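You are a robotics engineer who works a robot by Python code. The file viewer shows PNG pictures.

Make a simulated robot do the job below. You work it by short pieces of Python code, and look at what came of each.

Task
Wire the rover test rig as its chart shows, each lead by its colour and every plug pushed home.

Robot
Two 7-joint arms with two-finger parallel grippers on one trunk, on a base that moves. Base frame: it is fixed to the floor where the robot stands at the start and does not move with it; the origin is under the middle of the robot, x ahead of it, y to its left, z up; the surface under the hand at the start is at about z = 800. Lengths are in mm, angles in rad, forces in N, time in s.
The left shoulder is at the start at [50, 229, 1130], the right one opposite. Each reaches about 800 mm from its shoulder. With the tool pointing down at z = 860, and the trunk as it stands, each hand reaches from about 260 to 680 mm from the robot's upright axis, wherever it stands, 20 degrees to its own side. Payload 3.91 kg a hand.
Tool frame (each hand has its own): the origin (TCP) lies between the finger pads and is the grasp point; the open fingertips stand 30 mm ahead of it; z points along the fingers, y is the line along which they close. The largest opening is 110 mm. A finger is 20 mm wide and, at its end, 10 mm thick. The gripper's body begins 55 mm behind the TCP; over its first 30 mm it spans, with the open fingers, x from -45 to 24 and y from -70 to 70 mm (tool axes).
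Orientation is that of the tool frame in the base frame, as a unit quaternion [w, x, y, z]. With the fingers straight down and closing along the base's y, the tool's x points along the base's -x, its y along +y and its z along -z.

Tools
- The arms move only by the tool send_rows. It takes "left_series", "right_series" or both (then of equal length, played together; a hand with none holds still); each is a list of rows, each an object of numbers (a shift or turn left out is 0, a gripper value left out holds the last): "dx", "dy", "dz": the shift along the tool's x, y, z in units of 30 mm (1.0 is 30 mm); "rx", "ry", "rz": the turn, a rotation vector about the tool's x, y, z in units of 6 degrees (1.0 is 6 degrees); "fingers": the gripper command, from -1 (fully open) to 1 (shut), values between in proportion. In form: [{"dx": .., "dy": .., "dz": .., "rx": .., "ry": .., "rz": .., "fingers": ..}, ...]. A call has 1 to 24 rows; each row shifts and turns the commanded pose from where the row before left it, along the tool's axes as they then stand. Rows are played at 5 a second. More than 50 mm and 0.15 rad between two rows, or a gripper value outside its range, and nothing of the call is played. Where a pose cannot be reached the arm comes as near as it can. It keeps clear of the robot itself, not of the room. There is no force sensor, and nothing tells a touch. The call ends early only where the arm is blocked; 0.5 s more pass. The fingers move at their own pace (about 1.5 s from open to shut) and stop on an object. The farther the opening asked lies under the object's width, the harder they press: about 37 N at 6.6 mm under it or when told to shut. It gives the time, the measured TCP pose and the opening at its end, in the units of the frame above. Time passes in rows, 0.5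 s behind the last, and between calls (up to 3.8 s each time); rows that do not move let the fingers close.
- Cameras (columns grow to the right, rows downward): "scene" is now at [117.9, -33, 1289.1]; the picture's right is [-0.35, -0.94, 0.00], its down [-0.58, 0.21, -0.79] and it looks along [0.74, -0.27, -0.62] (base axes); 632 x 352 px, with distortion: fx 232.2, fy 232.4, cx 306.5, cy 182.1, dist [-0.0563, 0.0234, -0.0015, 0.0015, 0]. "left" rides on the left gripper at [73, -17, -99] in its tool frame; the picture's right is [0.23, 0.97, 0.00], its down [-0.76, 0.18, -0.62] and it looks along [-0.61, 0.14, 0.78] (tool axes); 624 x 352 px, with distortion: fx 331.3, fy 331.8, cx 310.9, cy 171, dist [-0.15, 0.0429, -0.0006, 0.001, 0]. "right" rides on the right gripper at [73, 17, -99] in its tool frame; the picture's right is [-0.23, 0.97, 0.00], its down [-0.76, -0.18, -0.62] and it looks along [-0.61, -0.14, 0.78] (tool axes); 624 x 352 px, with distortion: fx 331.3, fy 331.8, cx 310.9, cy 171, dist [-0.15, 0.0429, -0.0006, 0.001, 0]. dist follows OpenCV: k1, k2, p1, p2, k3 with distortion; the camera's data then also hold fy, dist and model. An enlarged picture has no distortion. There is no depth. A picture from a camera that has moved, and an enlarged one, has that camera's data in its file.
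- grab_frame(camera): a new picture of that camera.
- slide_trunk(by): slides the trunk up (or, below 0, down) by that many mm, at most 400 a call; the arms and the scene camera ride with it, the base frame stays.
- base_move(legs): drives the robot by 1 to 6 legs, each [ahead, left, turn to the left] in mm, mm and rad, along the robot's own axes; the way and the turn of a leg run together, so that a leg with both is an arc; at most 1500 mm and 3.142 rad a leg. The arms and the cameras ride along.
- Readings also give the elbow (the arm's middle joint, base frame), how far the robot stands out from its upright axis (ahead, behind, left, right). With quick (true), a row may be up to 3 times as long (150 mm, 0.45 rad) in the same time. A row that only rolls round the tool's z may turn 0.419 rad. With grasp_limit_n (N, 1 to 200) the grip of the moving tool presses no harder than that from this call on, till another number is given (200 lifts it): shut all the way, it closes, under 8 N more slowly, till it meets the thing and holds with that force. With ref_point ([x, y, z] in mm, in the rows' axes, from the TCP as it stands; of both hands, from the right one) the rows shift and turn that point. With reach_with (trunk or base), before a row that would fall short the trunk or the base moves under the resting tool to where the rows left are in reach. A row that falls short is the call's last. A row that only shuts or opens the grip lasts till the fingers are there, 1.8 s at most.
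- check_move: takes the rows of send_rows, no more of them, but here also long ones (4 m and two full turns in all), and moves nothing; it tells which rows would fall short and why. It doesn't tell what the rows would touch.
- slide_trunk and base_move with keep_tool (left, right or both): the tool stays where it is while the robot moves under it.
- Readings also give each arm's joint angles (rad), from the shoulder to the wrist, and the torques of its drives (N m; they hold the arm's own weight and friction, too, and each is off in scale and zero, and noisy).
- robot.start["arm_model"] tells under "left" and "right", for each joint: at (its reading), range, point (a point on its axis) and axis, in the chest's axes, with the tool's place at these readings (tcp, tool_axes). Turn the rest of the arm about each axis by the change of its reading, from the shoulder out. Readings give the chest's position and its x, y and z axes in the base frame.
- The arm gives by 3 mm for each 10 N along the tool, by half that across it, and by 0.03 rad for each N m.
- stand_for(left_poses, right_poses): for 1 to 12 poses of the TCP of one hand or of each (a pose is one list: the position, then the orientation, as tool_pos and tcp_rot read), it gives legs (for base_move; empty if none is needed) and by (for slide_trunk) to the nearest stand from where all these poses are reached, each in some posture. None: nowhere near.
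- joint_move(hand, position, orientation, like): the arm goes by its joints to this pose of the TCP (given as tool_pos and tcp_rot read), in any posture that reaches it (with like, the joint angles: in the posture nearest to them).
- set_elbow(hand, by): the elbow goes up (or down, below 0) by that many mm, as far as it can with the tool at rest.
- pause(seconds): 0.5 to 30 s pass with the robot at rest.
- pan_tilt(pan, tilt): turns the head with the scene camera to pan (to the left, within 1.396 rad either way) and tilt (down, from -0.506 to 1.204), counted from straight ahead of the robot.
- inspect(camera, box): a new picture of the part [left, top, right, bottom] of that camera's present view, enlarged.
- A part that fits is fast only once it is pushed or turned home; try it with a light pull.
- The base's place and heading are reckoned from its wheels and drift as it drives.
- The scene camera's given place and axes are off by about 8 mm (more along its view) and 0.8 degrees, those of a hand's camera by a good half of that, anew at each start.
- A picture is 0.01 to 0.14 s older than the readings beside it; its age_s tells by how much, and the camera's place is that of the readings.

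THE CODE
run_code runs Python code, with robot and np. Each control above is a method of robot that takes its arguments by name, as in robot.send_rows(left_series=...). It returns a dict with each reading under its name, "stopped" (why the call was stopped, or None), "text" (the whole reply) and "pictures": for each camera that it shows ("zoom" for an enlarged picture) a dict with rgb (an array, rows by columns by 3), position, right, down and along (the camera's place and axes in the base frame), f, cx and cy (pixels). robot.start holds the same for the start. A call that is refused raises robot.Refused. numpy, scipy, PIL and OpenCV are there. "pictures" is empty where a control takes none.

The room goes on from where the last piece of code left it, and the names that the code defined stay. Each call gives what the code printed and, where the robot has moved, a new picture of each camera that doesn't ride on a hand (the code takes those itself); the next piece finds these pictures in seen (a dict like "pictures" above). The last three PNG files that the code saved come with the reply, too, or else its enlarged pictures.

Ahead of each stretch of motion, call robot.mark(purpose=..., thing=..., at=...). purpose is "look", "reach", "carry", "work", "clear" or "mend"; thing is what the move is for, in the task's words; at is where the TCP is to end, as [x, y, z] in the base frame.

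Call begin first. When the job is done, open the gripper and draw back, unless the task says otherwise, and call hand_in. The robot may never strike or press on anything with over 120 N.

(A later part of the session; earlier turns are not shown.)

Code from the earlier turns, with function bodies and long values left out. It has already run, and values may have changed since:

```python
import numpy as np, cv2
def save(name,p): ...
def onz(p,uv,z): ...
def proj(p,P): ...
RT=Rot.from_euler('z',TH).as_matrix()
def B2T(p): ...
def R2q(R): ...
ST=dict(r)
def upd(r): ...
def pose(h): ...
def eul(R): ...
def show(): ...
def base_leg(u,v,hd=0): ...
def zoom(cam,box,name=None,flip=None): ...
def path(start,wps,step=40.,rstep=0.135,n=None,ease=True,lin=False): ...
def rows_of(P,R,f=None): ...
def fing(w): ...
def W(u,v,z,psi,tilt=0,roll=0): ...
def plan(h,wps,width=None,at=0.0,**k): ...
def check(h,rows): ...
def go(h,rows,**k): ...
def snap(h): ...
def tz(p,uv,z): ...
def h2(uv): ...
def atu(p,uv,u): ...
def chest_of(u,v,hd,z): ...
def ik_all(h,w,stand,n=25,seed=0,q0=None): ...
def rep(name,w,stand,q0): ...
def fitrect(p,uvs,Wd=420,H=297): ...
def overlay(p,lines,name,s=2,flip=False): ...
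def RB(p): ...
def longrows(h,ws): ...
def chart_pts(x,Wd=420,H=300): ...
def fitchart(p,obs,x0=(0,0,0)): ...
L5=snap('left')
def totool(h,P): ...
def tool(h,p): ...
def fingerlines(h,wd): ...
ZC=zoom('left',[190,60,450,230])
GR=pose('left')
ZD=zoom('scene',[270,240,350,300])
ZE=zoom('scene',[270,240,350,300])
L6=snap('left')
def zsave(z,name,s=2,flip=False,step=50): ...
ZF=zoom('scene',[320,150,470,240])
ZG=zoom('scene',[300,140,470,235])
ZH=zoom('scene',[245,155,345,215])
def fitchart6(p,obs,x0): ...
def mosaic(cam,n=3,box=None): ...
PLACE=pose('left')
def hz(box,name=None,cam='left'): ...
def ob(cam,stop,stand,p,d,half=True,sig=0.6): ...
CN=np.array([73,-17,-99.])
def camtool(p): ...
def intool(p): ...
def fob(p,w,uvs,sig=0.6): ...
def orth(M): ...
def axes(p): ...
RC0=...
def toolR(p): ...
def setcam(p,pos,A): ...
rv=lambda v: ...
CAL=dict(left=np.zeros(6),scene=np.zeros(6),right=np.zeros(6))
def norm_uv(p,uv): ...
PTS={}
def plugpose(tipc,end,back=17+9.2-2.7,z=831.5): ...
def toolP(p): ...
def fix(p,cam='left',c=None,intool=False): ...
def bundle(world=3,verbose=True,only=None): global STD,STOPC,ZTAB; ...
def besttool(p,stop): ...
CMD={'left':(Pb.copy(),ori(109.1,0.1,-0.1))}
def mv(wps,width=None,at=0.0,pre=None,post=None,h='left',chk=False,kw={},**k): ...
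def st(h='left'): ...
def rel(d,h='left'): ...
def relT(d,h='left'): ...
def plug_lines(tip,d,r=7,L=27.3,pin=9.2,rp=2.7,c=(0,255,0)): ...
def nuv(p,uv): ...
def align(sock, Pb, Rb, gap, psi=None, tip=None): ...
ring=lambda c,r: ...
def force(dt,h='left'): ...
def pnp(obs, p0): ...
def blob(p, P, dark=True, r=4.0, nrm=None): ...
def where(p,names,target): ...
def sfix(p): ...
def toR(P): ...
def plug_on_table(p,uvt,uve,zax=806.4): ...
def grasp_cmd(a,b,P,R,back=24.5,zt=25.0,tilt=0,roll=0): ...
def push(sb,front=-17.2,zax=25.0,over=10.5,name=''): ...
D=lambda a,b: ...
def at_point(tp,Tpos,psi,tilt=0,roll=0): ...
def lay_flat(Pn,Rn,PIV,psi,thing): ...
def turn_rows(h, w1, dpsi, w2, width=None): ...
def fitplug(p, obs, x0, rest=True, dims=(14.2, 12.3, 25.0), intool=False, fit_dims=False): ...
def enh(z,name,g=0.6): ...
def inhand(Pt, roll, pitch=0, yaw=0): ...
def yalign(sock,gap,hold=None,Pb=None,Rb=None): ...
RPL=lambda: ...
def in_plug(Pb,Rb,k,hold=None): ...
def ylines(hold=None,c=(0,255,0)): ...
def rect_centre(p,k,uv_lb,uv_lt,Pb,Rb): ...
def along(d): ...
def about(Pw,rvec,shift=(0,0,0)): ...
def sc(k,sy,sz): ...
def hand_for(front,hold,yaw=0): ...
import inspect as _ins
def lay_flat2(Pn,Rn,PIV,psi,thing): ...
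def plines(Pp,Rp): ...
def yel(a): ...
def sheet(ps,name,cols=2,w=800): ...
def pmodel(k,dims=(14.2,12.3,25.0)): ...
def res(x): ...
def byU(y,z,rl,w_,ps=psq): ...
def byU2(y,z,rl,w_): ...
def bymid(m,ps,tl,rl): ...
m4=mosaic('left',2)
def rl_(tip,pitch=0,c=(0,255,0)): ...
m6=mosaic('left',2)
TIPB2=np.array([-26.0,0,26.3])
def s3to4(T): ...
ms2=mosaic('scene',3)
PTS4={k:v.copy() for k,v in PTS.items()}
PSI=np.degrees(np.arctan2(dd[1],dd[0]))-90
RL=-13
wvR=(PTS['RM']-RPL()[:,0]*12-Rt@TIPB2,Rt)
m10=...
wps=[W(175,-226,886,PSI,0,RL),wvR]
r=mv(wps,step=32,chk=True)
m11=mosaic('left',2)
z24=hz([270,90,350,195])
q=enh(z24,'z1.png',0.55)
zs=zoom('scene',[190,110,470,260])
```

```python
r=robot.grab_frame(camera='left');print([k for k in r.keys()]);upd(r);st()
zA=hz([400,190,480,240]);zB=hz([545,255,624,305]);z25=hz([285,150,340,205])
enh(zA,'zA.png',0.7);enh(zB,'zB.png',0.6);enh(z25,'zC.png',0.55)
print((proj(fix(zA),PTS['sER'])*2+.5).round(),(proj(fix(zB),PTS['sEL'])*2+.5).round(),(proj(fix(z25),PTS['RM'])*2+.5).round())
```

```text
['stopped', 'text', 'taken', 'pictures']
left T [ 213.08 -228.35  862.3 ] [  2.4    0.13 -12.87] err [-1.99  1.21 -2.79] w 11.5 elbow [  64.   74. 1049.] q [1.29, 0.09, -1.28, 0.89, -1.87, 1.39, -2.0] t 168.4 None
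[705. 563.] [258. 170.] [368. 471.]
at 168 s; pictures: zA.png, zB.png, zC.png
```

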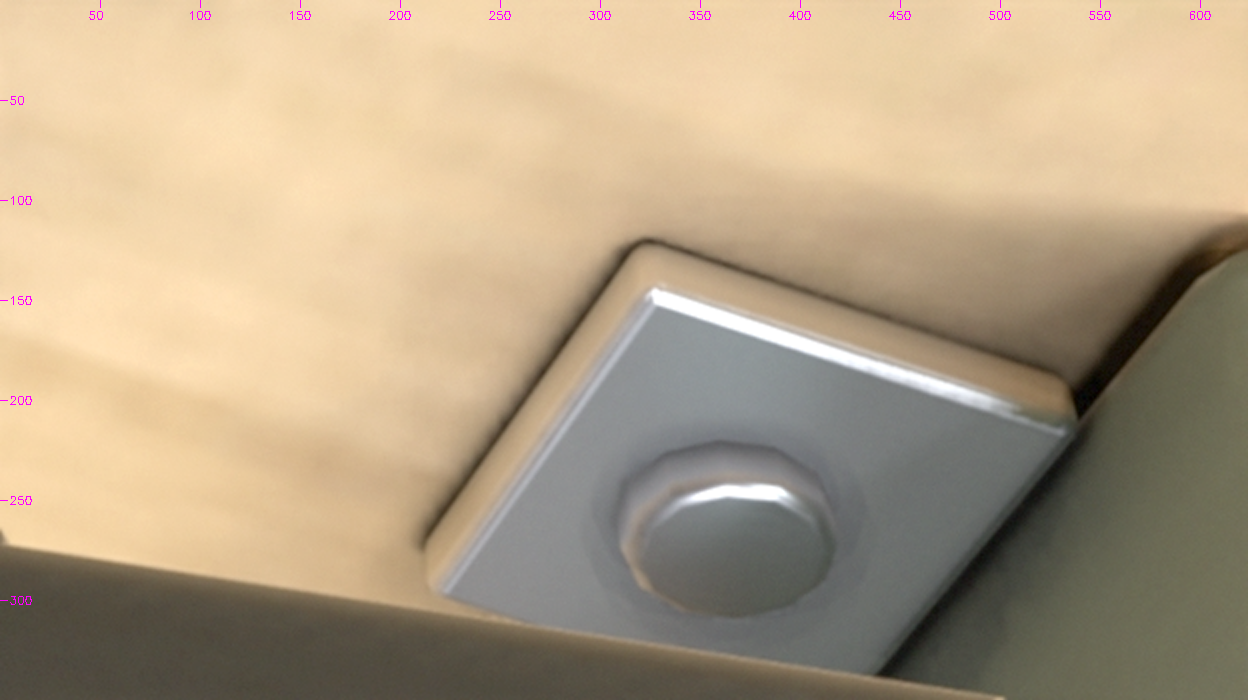

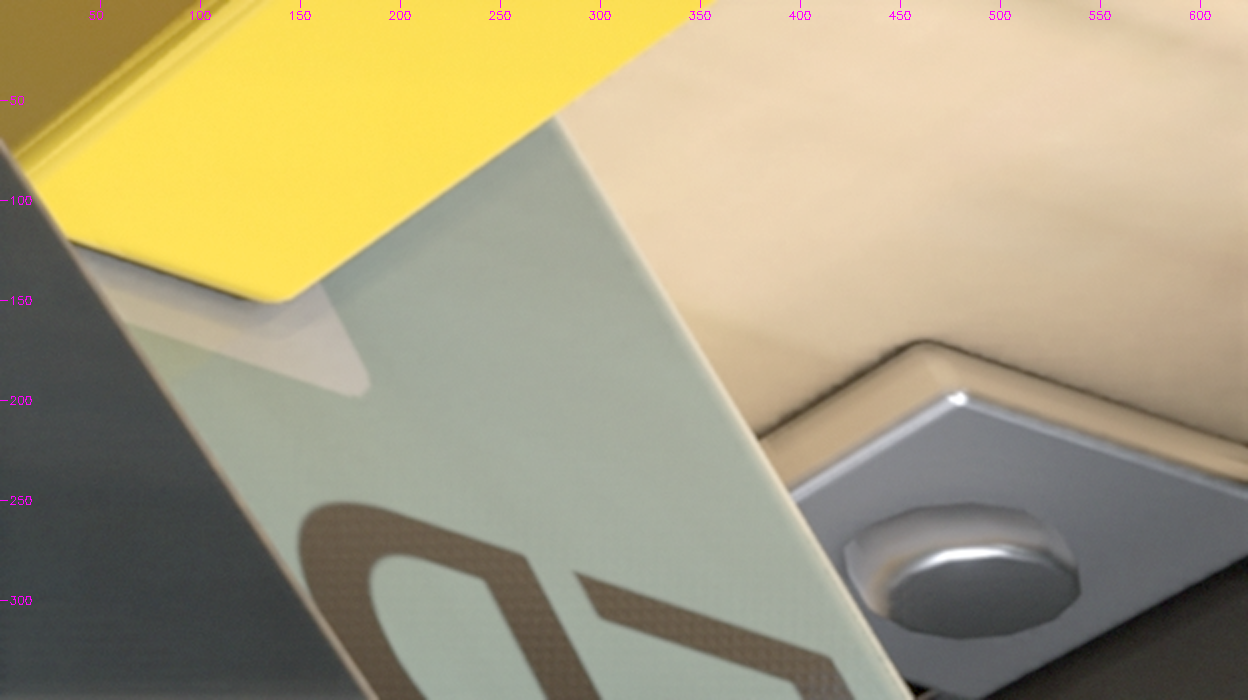

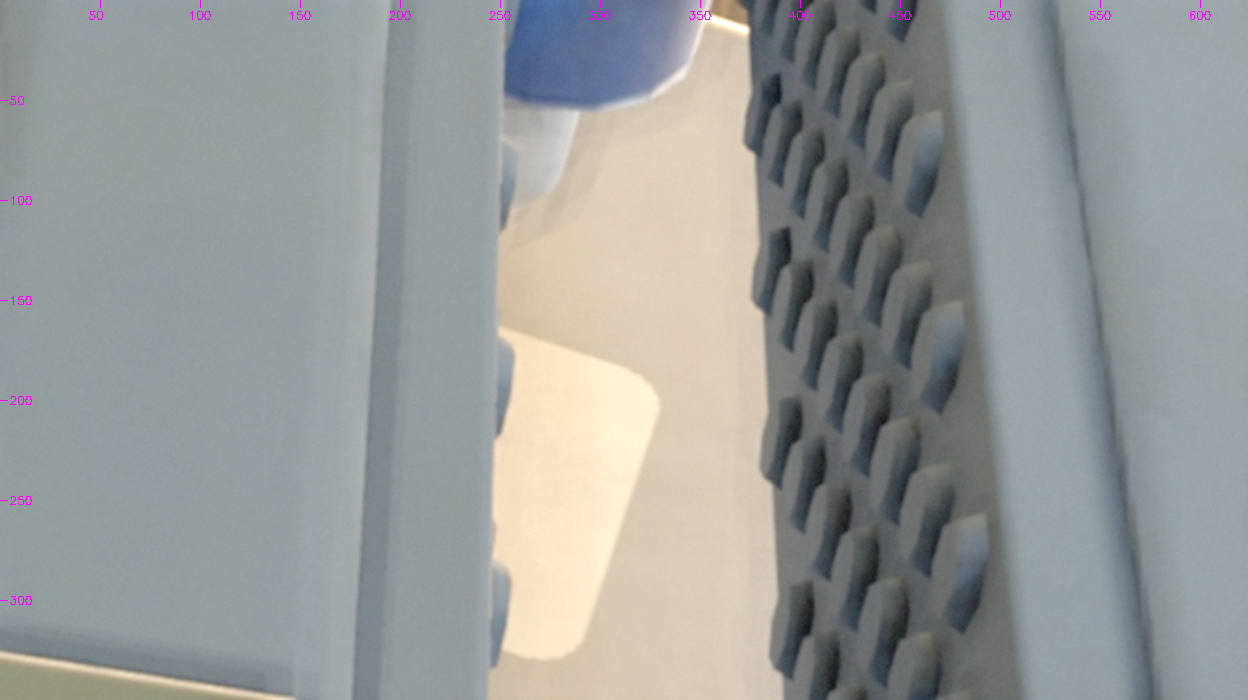

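```python
print(z25['position']-z24['position'],(proj(fix(zB),PTS['sCR'])*2+.5).round())
def platedims(p,P,n):
    f=fix(p);a=np.cross([0,0,1],n);s=np.arange(-18,18.01,0.1);A,Z=np.meshgrid(s,s);Q=P+A[...,None]*a+Z[...,None]*np.array([0,0,1.])
    q=(Q-f['position'])@axes(f);U=(q[...,0]/q[...,2]*f['f']+f['cx']).astype(np.float32);V=(q[...,1]/q[...,2]*f['f']+f['cy']).astype(np.float32)
    g=cv2.remap(cv2.cvtColor(p['rgb'],cv2.COLOR_RGB2GRAY).astype(np.float32),U,V,cv2.INTER_LINEAR);return g
n4=RT@np.array([np.cos(np.radians(3.45)),np.sin(np.radians(3.45)),0])
gs=[platedims(m4,PTS4['RM'],n4),platedims(m6,PTS4['A'],n4),platedims(z25,PTS['RM'],RPL()[:,0])]
ims=[]
for g in gs:
    im=np.repeat(((g-g.min())/(g.max()-g.min())*255).astype(np.uint8)[::-1,::-1,None],3,2).copy()
    for k in range(0,361,20): cv2.line(im,(k,175),(k,185),(255,0,0),1);cv2.line(im,(175,k),(185,k),(255,0,0),1)
    ims.append(im)
save('a.png',cv2.resize(np.hstack(ims),None,fx=1.6,fy=1.6))
for g in gs:
    gx=np.abs(np.diff(g[100:130].mean(0)));gy=np.abs(np.diff(g[:,240:262].mean(1)))
    print('left edge',round((250+np.argmax(gx[250:330])+.5)/10-18,2),'right',round((30+np.argmax(gx[30:110])+.5)/10-18,2),'bottom',round((40+np.argmax(gy[40:130])+.5)/10-18,2),'top',round((230+np.argmax(gy[230:330])+.5)/10-18,2))
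```

```text
[0. 0. 0.] [936. 595.]
left edge 10.45 right -10.75 bottom -9.75 top 9.35
left edge 10.85 right -10.55 bottom -9.75 top 14.05
left edge 10.75 right -11.75 bottom -11.65 top 10.55
at 168 s; pictures: a.png
```

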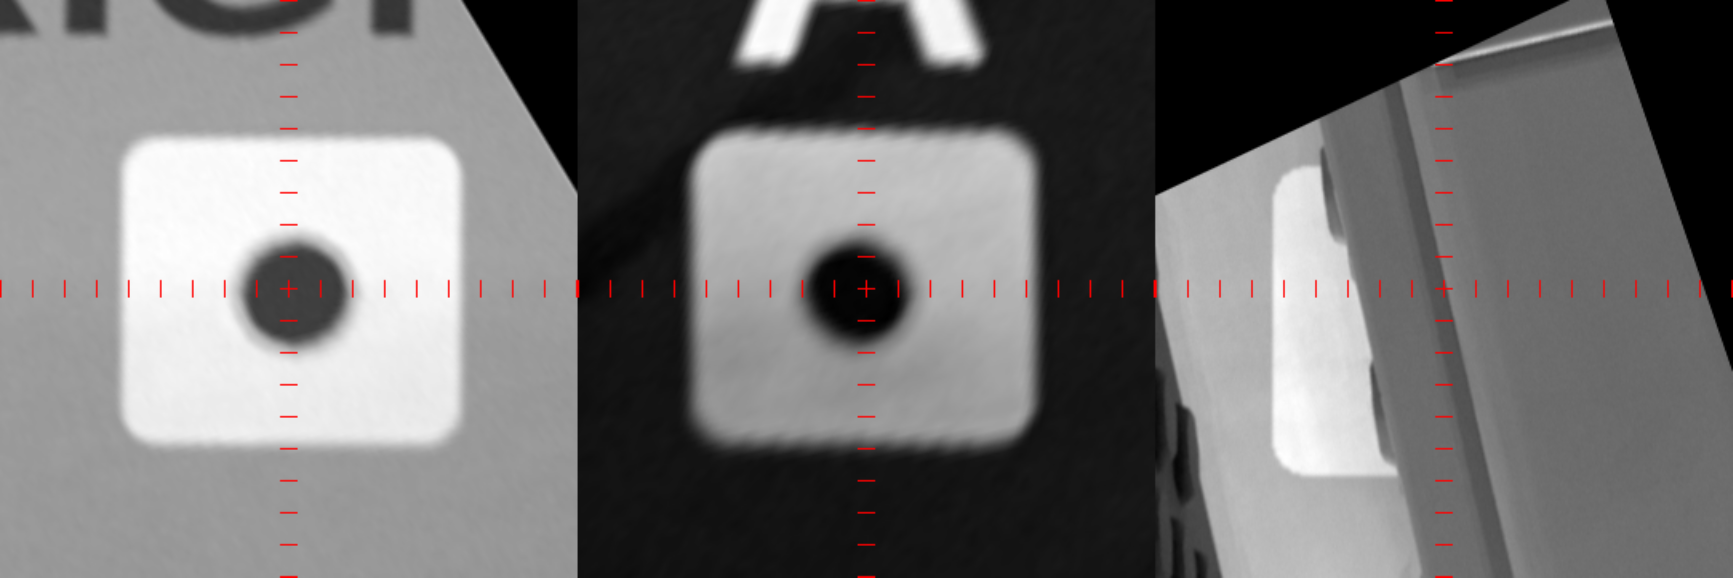

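```python
PC=PTS['RM']+RPL()@[0,10.65,-9.6]
O=[(zA,'sER',h2((733,551))),(zB,'sCR',h2((980,591))),(z25,PC,h2((668,381.5)))]
Pb,Rb=pnp(O,z25);sb=Rb.T@(PTS['RM']-Pb);print(B2T(Pb),eul(Rb),'RM in tool',sb,'cmd',B2T(CMD['left'][0]),eul(CMD['left'][1]))
zs=zoom('scene',[410,165,460,205]);q=enh(zs,'zs.png',0.7)
overlay(sfix(q),[([Pb+Rb@np.array(p_) for p_ in pts],c) for pts,c in rl_(TIPB2)]+[([PTS['sRL']],(255,0,0)),([PTS['RM']],(255,0,0))],'zs.png')
```

```text
pnp [ 2.12 -0.75 -0.74  0.66  0.4  -0.11] [-0.4 -1.5 -0.   0.5  0.3  1.1]
[ 215.19 -228.51  861.59] [  2.34   0.19 -12.9 ] RM in tool [-37.75  -1.91  23.26] cmd [ 215.07 -229.56  865.09] [  2.25  -0.   -13.  ]
at 168 s; pictures: zs.png
```

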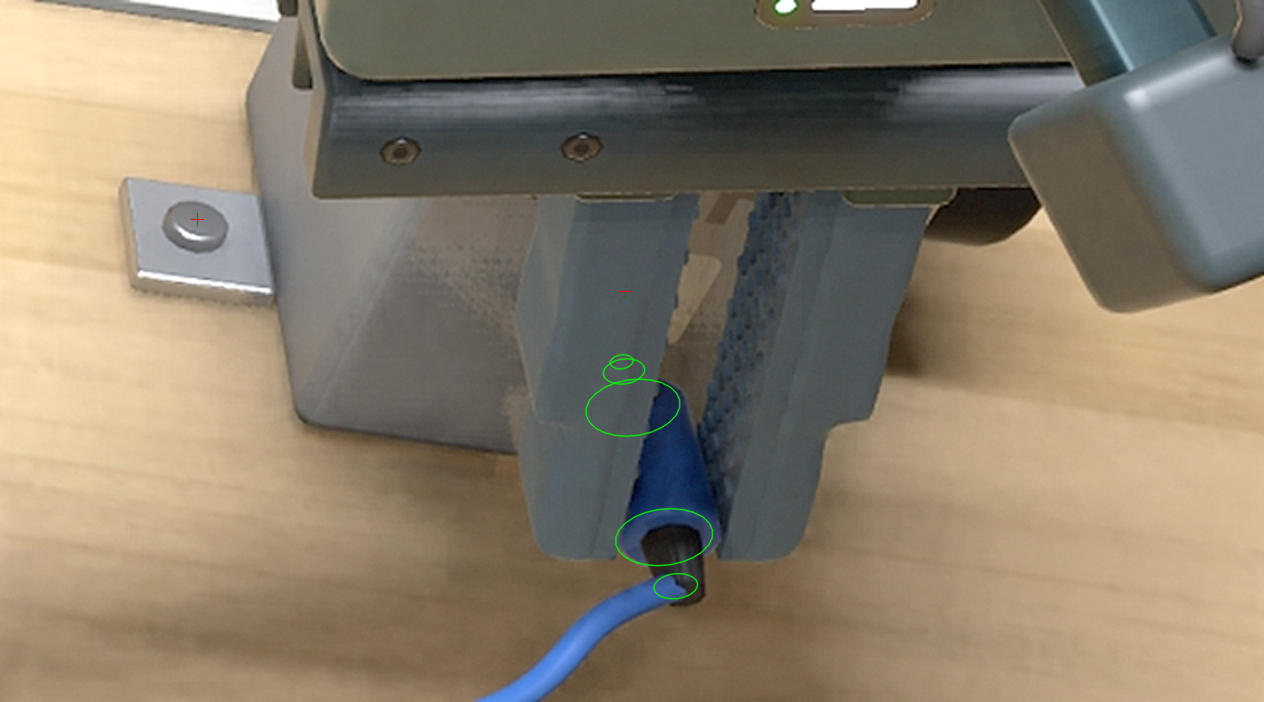

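```python
print(ST['chest position'])
Pc,Rc=CMD['left'];Pt=PTS['RM']-RPL()[:,0]*2.5-Rb@TIPB2
w=(Pc+(Pt-Pb),Rc);print(RT.T@(Pt-Pb))
robot.mark(purpose='carry',thing='second plug of the blue lead to the RIGHT MOTOR socket',at=w[0].tolist())
mv([w],n=3);st();print(ST['chest position']);tq0=np.array(ST['left_joint torques'])
zA=hz([400,175,500,235]);zB=hz([545,235,624,295]);z26=hz([285,140,340,195])
enh(zA,'zA.png',0.7);enh(zB,'zB.png',0.6);enh(z26,'zC.png',0.55)
print((proj(fix(zA),PTS['sER'])*2+.5).round(),(proj(fix(zB),PTS['sCR'])*2+.5).round(),(proj(fix(z26),PC)*2+.5).round())
```

```text
[232.0, 22.7, 1129.0]
[ 9.28 -0.79  3.42]
left T [ 223.9  -228.75  867.6 ] [  2.4    0.13 -12.87] err [-0.45  1.6  -0.91] w 11.5 elbow [  59.   68. 1055.] q [1.31, 0.07, -1.27, 0.82, -1.86, 1.39, -2.04] t 169.4 None
[232.0, 22.7, 1129.0]
[655. 473.] [993. 590.] [754. 303.]
at 169 s; pictures: scene, zA.png, zB.png, zC.png
```

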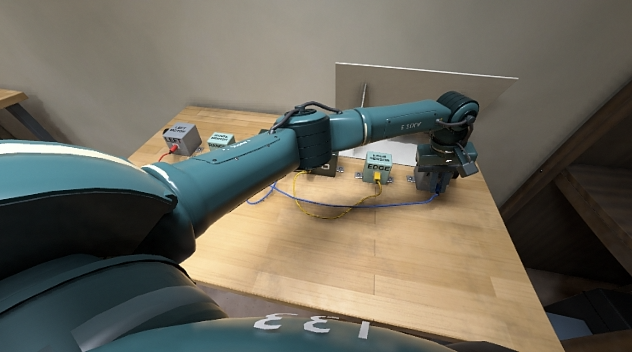

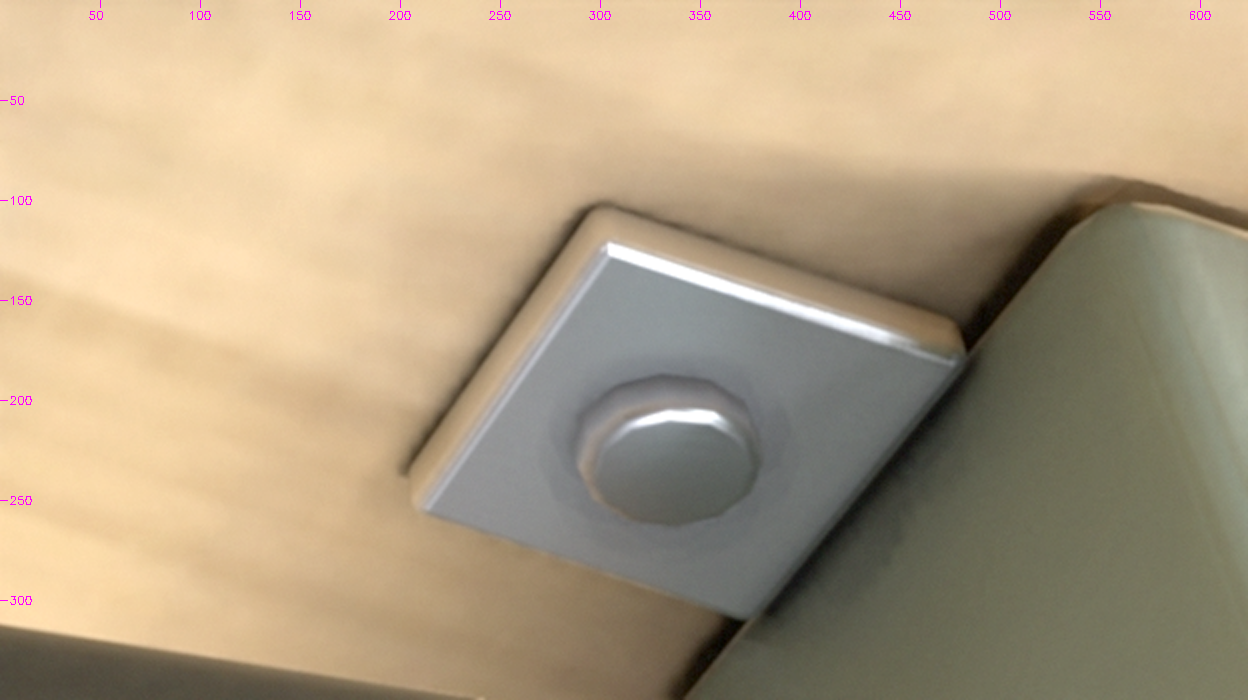

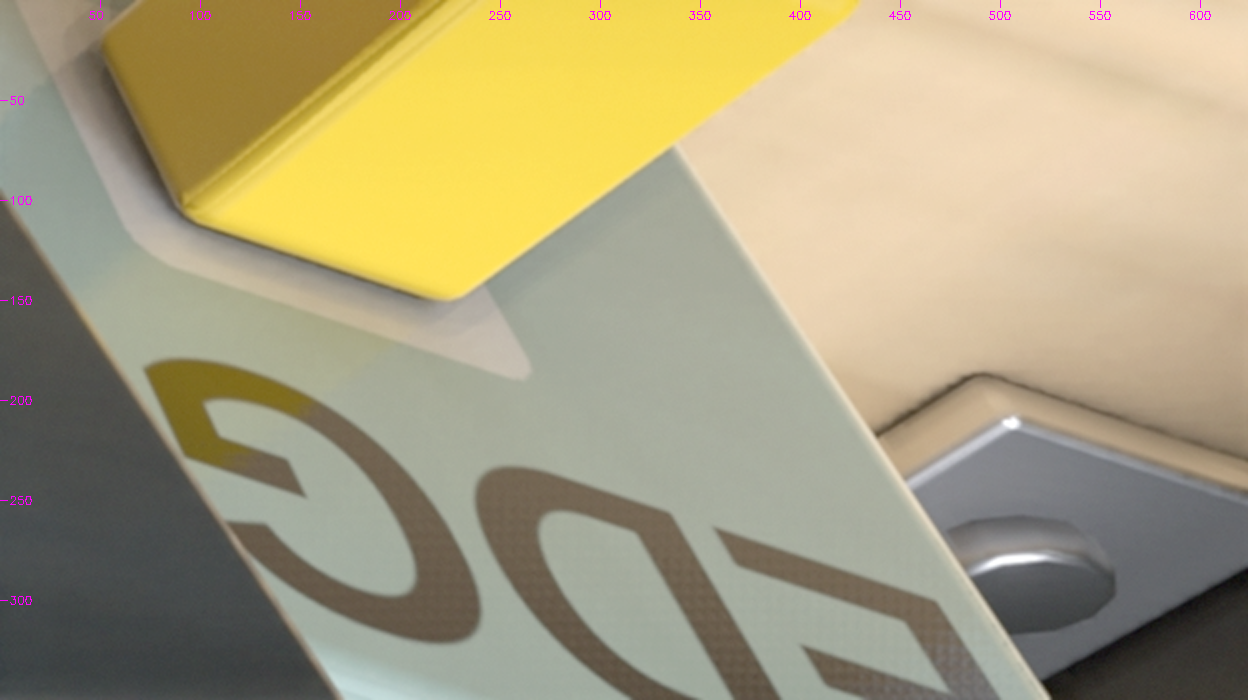

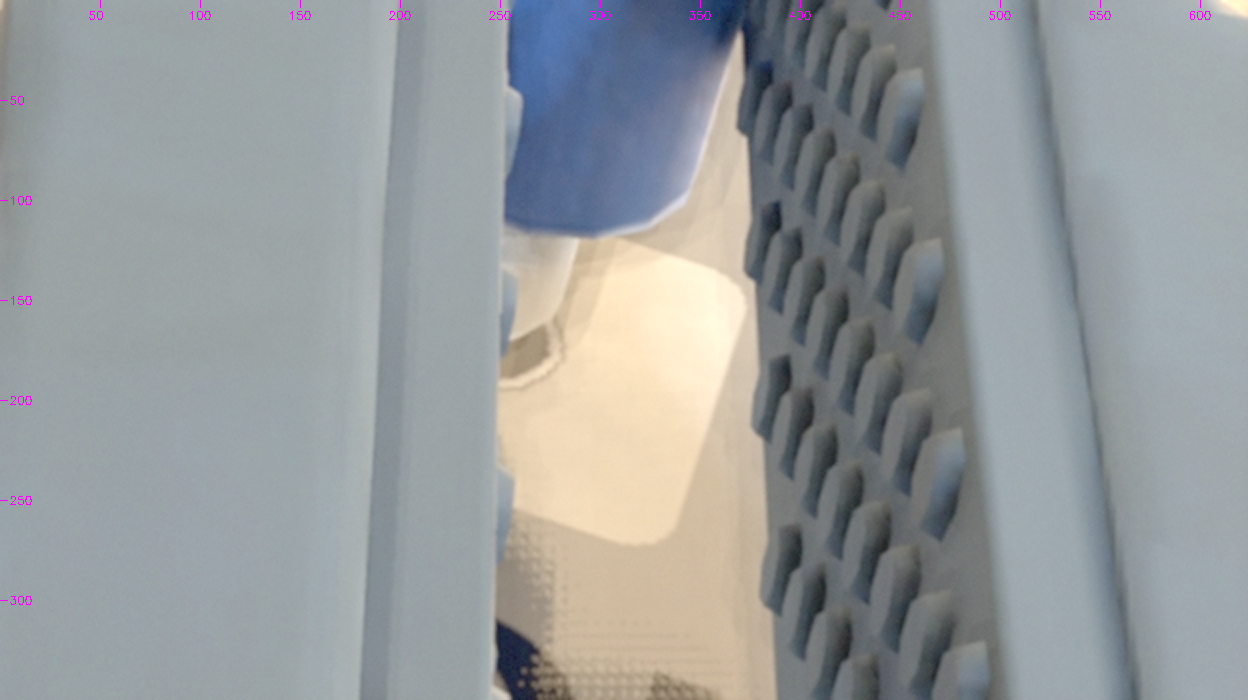

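```python
O=[(zA,'sER',h2((677,467))),(zB,'sCR',h2((1030,592))),(z26,PC,h2((755,284)))]
Pb,Rb=pnp(O,z26);sb=Rb.T@(PTS['RM']-Pb);print(B2T(Pb),eul(Rb),'RM in tool',sb,'tip to socket in rig axes',RPL().T@(PTS['RM']-Pb-Rb@TIPB2))
q=enh(z26,'zC.png',0.55);fb=setcam(q,Pb+Rb@(CN+RC0@CAL['left'][:3]),Rb@RC0@rv(CAL['left'][3:]/1000))
hole=[PTS['RM']+RPL()@[0,3.25*np.cos(t),3.25*np.sin(t)] for t in np.linspace(0,2*np.pi,25)]
overlay(fb,[([Pb+Rb@np.array(p_) for p_ in pts],c) for pts,c in rl_(TIPB2)]+[(hole,(255,0,0))],'zC.png')
```

```text
pnp [ 1.92 -0.43 -1.34  0.16  0.01  0.35] [-1.3 -0.7  0.3  0.3  0.8  0.4]
[ 224.99 -228.7   865.9 ] [  2.33   0.16 -12.87] RM in tool [-27.96  -0.38  27.29] tip to socket in rig axes [ 1.97 -0.58 -0.87]
at 169 s; pictures: zC.png
```

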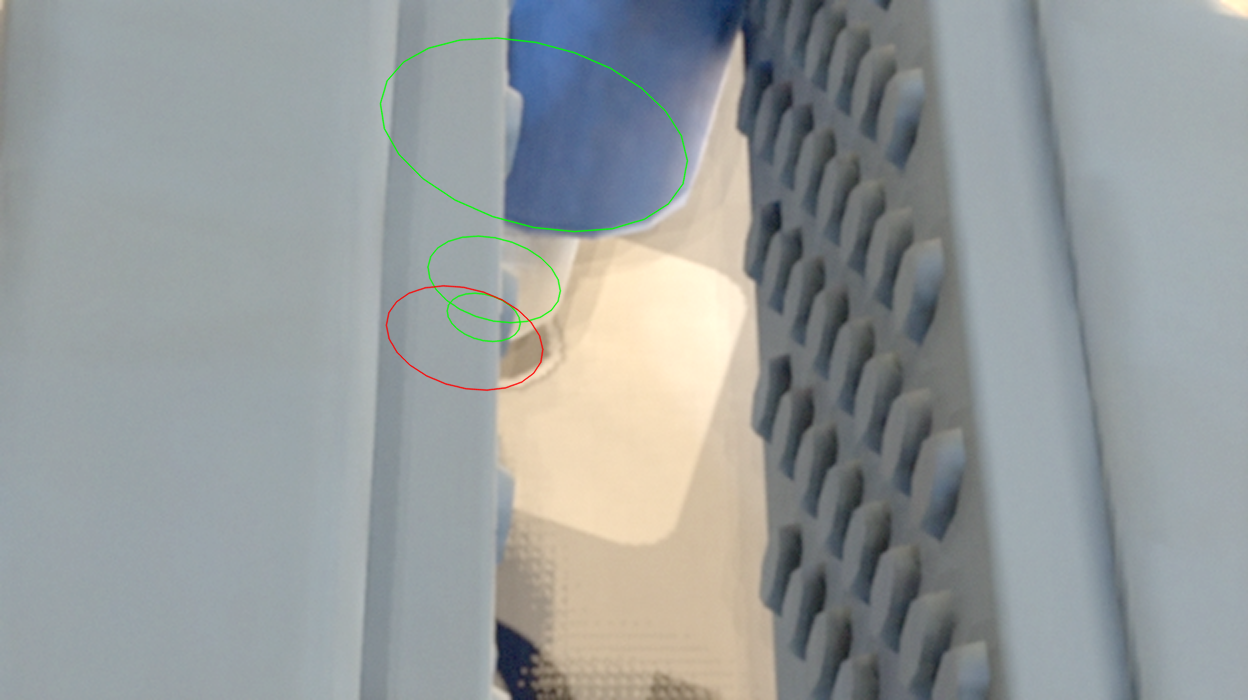

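```python
Pc,Rc=CMD['left'];Rr=RPL()
w0=(Pc+Rr@[1.0,-0.55,-0.8],Rc);w1=(Pc+Rr@[22.2,-0.55,-0.8],Rc)
robot.mark(purpose='work',thing='second plug of the blue lead, pushed home in the RIGHT MOTOR',at=(w1[0]-Rr[:,0]*10.5).tolist())
Ps_=np.array([Pc,w0[0]]+[w0[0]+(w1[0]-w0[0])*t for t in(0.13,0.3,0.48,0.66,0.84,1)])
rows=rows_of(Ps_,np.array([Rc]*len(Ps_)));print(robot.check_move(left_series=rows)['text'])
r=go('left',rows);CMD['left']=pose('left') if r['stopped'] else w1;st();print('force',force(np.array(ST['left_joint torques'])-tq0))
zA=hz([400,155,500,215]);zB=hz([545,215,624,275]);z27=hz([285,125,340,180])
enh(zA,'zA.png',0.7);enh(zB,'zB.png',0.6);enh(z27,'zC.png',0.55)
print((proj(fix(zA),PTS['sER'])*2+.5).round(),(proj(fix(zB),PTS['sCR'])*2+.5).round(),(proj(fix(z27),PC)*2+.5).round())
```

```text
every row is in reach
left T [ 235.73 -229.02  867.1 ] [  2.22  -1.4  -12.63] err [-10.82   1.    -0.61] w 11.8 elbow [  51.   45. 1063.] q [1.33, -0.0, -1.25, 0.64, -1.82, 1.39, -2.16] t 171.1 None
force [21.35 -5.97 -1.08]
[776. 584.] [1201.  732.] [830. 294.]
at 171 s; pictures: scene, zA.png, zB.png, zC.png
```

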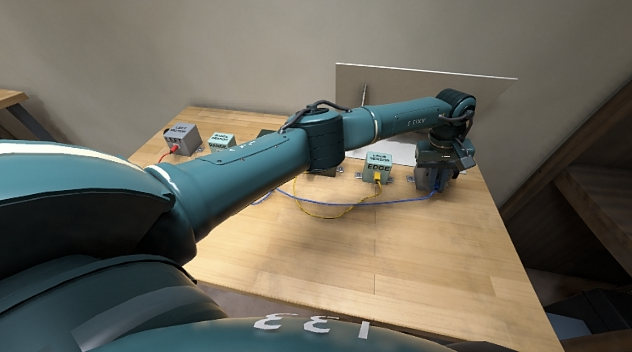

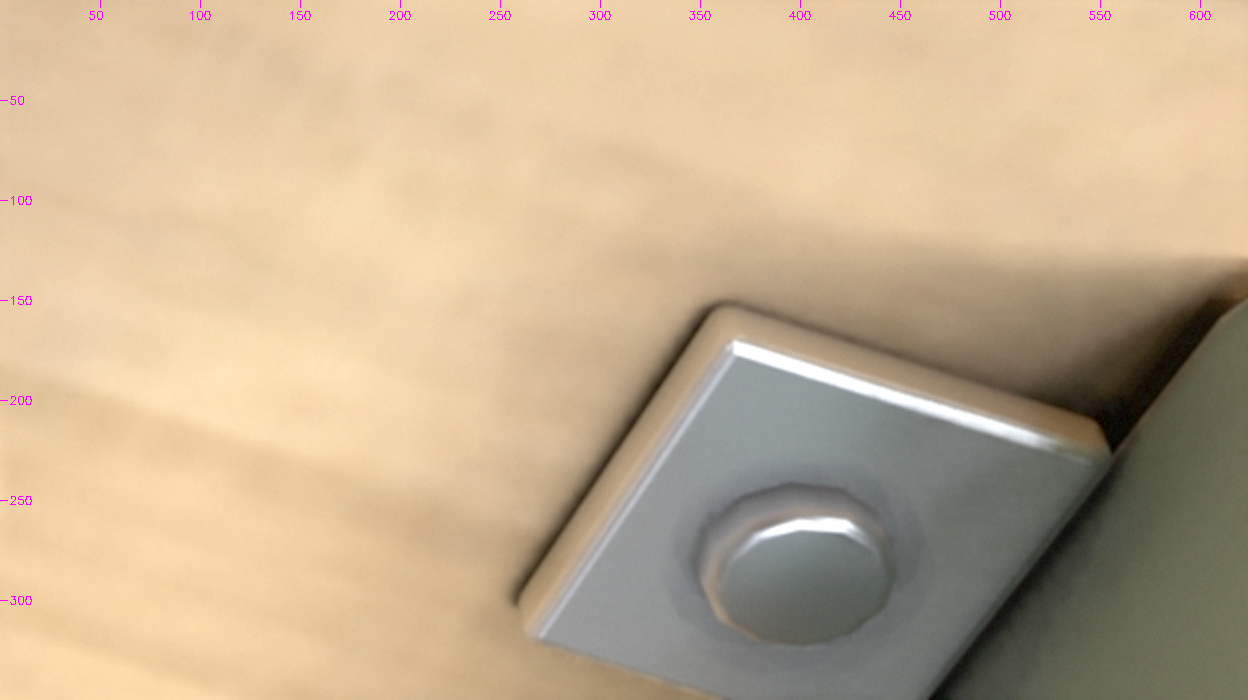

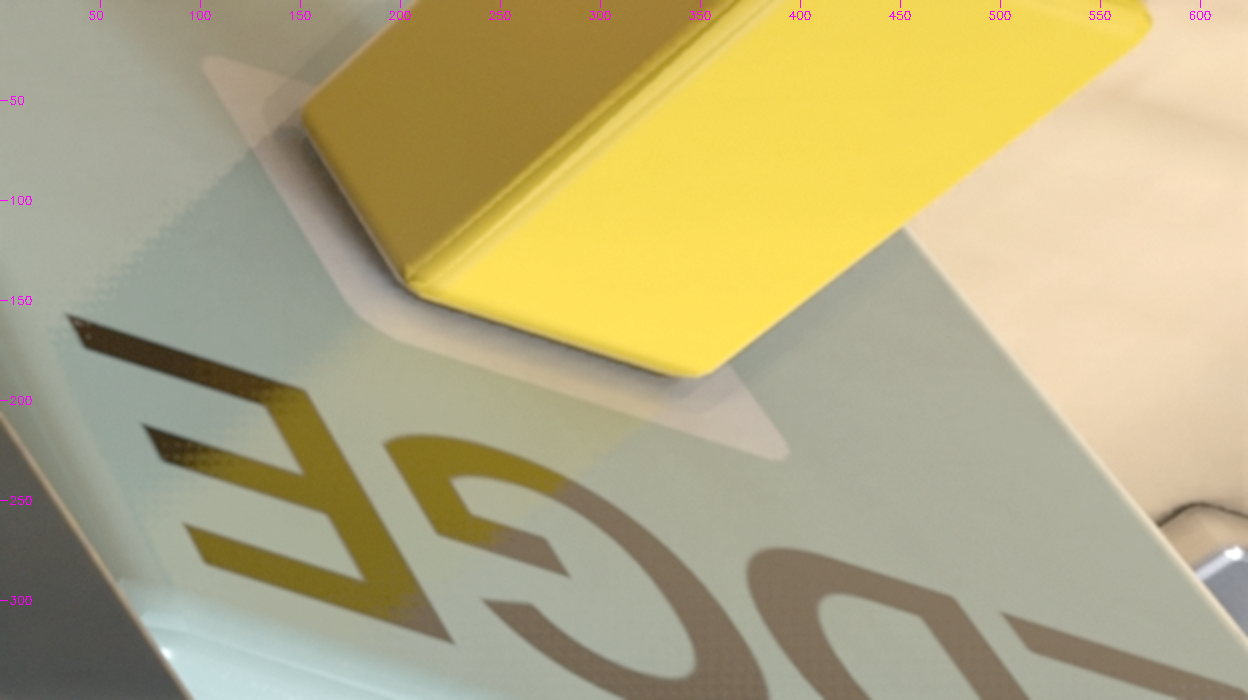

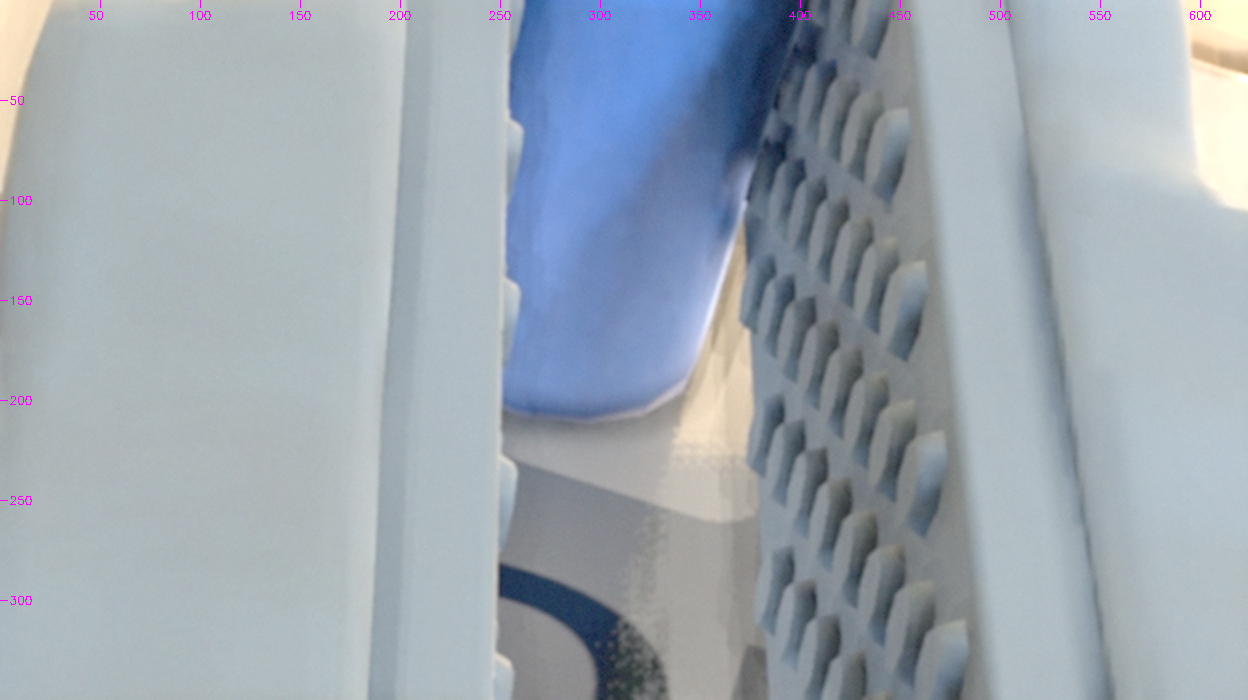

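```python
w=along(-13.8)
robot.mark(purpose='work',thing='second plug of the blue lead, tried with a light pull',at=(w[0]+RPL()[:,0]*3).tolist())
mv([w],n=3,lin=True,ease=False);st();print('force',force(np.array(ST['left_joint torques'])-tq0))
z28=hz([285,125,340,180]);enh(z28,'zC.png',0.55)
zs=zoom('scene',[320,50,530,180]);enh(zs,'zs.png',0.8)
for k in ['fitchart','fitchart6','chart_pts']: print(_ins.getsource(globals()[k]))
print(B2T(PLACE[0]),eul(PLACE[1]))
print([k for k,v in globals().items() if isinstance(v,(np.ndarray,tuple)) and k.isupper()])
```

```text
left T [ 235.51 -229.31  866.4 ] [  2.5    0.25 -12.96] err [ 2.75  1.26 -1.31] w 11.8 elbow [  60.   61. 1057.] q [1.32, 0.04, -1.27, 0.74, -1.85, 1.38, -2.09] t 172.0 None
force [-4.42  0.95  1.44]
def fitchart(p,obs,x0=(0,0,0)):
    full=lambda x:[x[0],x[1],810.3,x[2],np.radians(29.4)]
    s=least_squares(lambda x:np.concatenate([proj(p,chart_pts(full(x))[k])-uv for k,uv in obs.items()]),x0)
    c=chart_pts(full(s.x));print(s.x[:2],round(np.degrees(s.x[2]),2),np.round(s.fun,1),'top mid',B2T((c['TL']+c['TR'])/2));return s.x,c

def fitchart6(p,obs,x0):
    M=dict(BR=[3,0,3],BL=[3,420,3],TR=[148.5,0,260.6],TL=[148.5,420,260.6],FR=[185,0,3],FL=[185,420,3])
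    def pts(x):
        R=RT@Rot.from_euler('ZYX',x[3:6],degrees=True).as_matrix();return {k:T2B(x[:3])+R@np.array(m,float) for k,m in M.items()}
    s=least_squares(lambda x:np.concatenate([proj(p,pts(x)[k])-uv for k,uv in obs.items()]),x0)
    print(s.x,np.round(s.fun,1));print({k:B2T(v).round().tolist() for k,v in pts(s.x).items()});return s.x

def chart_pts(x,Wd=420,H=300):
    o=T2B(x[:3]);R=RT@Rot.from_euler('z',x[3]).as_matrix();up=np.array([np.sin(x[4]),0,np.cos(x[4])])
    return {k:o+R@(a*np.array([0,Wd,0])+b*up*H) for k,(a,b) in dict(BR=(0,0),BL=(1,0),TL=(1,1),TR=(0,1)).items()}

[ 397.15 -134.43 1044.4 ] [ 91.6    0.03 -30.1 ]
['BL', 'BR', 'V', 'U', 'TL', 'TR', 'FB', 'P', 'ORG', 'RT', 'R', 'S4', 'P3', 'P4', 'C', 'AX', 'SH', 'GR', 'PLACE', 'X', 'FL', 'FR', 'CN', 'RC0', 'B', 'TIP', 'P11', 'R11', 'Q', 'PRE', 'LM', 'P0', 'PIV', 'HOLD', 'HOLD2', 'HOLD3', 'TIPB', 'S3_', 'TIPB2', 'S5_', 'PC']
at 172 s; pictures: scene, zC.png, zs.png
```

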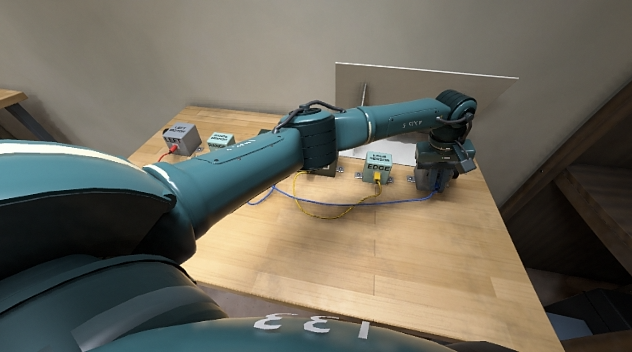

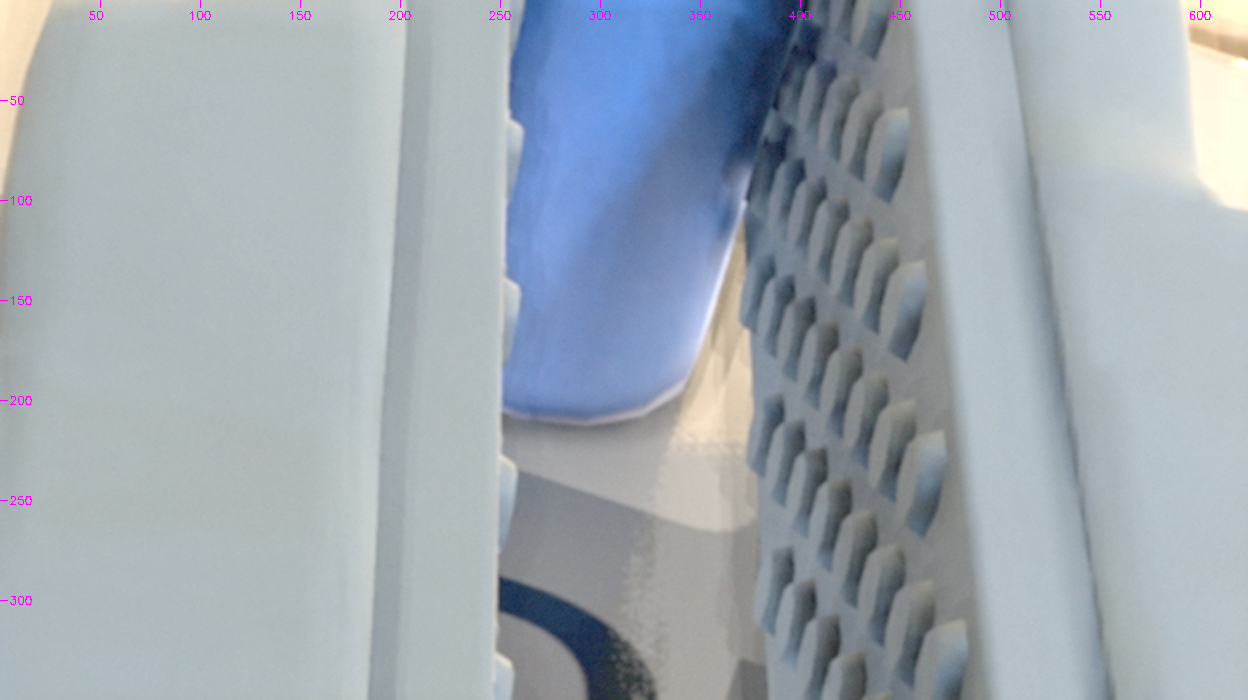

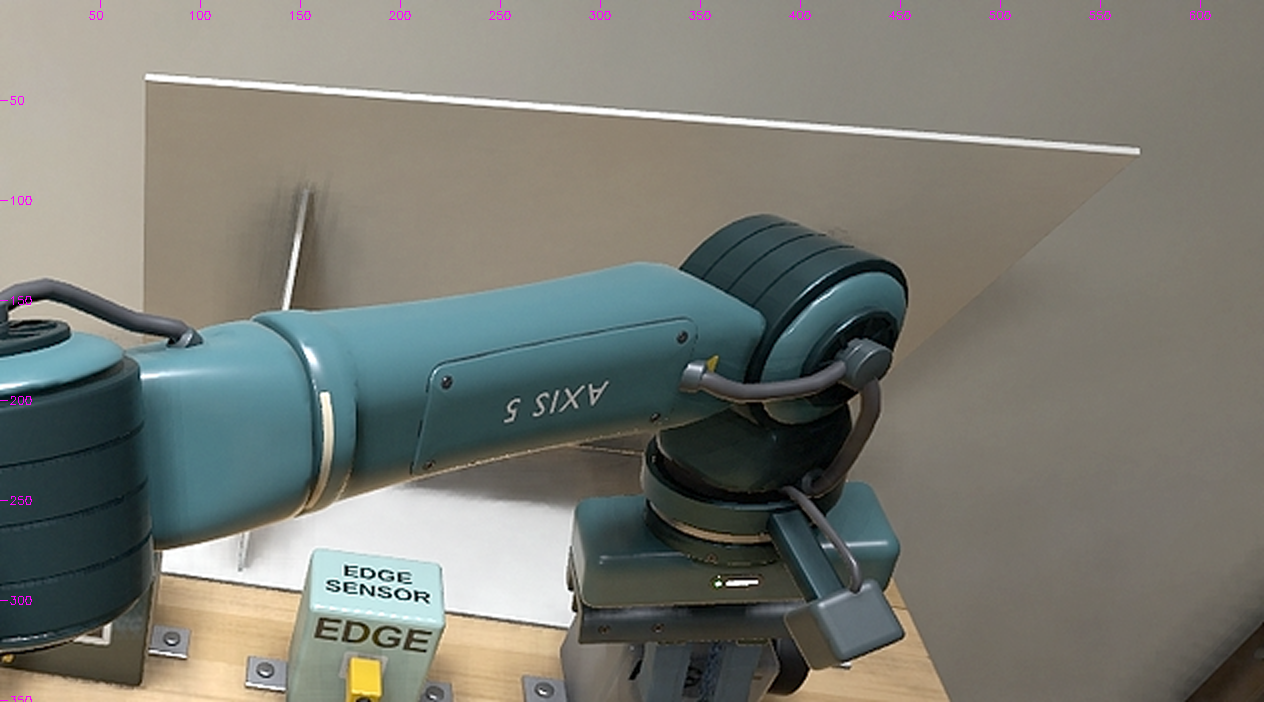

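```python
f=sfix(ms2)
x=fitchart6(f,dict(TR=np.array([962,185.]),TL=np.array([1480.5,224.]),FL=np.array([1329,491.5]),BR=np.array([959.5,353.])),[535,70,800,181,0,0])
f2=sfix(zs);print('top corners now',[B2T(onz(f2,h2(uv),1061)).round(1) for uv in((146,76),(1139,151))])
d3=STD[3];a3=d3[2]/1000;print(d3)
PL5=s3to4([397.1,-134.4,1044.4]);OR5=s3to4([133.1,221.2,1044.2]);print('grasp now',PL5,'orig grasp',OR5,'yaw corr',-np.degrees(a3))
print('GR',B2T(GR[0]),eul(GR[1]))
sheet([L5,ZC,ZD,ZE,L6,ZF,ZG,ZH],'a.png',cols=2,w=700)
```

```text
[532.55  73.   801.07 181.01  -0.88  -0.16] [-0.7 -0.9 -0.7  1.6  1.9 -1.  -0.2 -0.1]
{'BR': [530.0, 73.0, 804.0], 'BL': [537.0, -347.0, 803.0], 'TR': [388.0, 70.0, 1064.0], 'TL': [395.0, -350.0, 1063.0], 'FR': [348.0, 70.0, 807.0], 'FL': [355.0, -350.0, 806.0]}
top corners now [array([ 393.7,   70.1, 1061. ]), array([ 402.7, -353.9, 1061. ])]
[-4.74 -0.16  3.19]
grasp now [ 401.11 -133.99 1044.4 ] orig grasp [ 138.25  222.45 1044.2 ] yaw corr -0.1828089706854773
GR [ 133.15  221.18 1044.2 ] [-88.72  -0.   -29.86]
at 172 s; pictures: a.png
```

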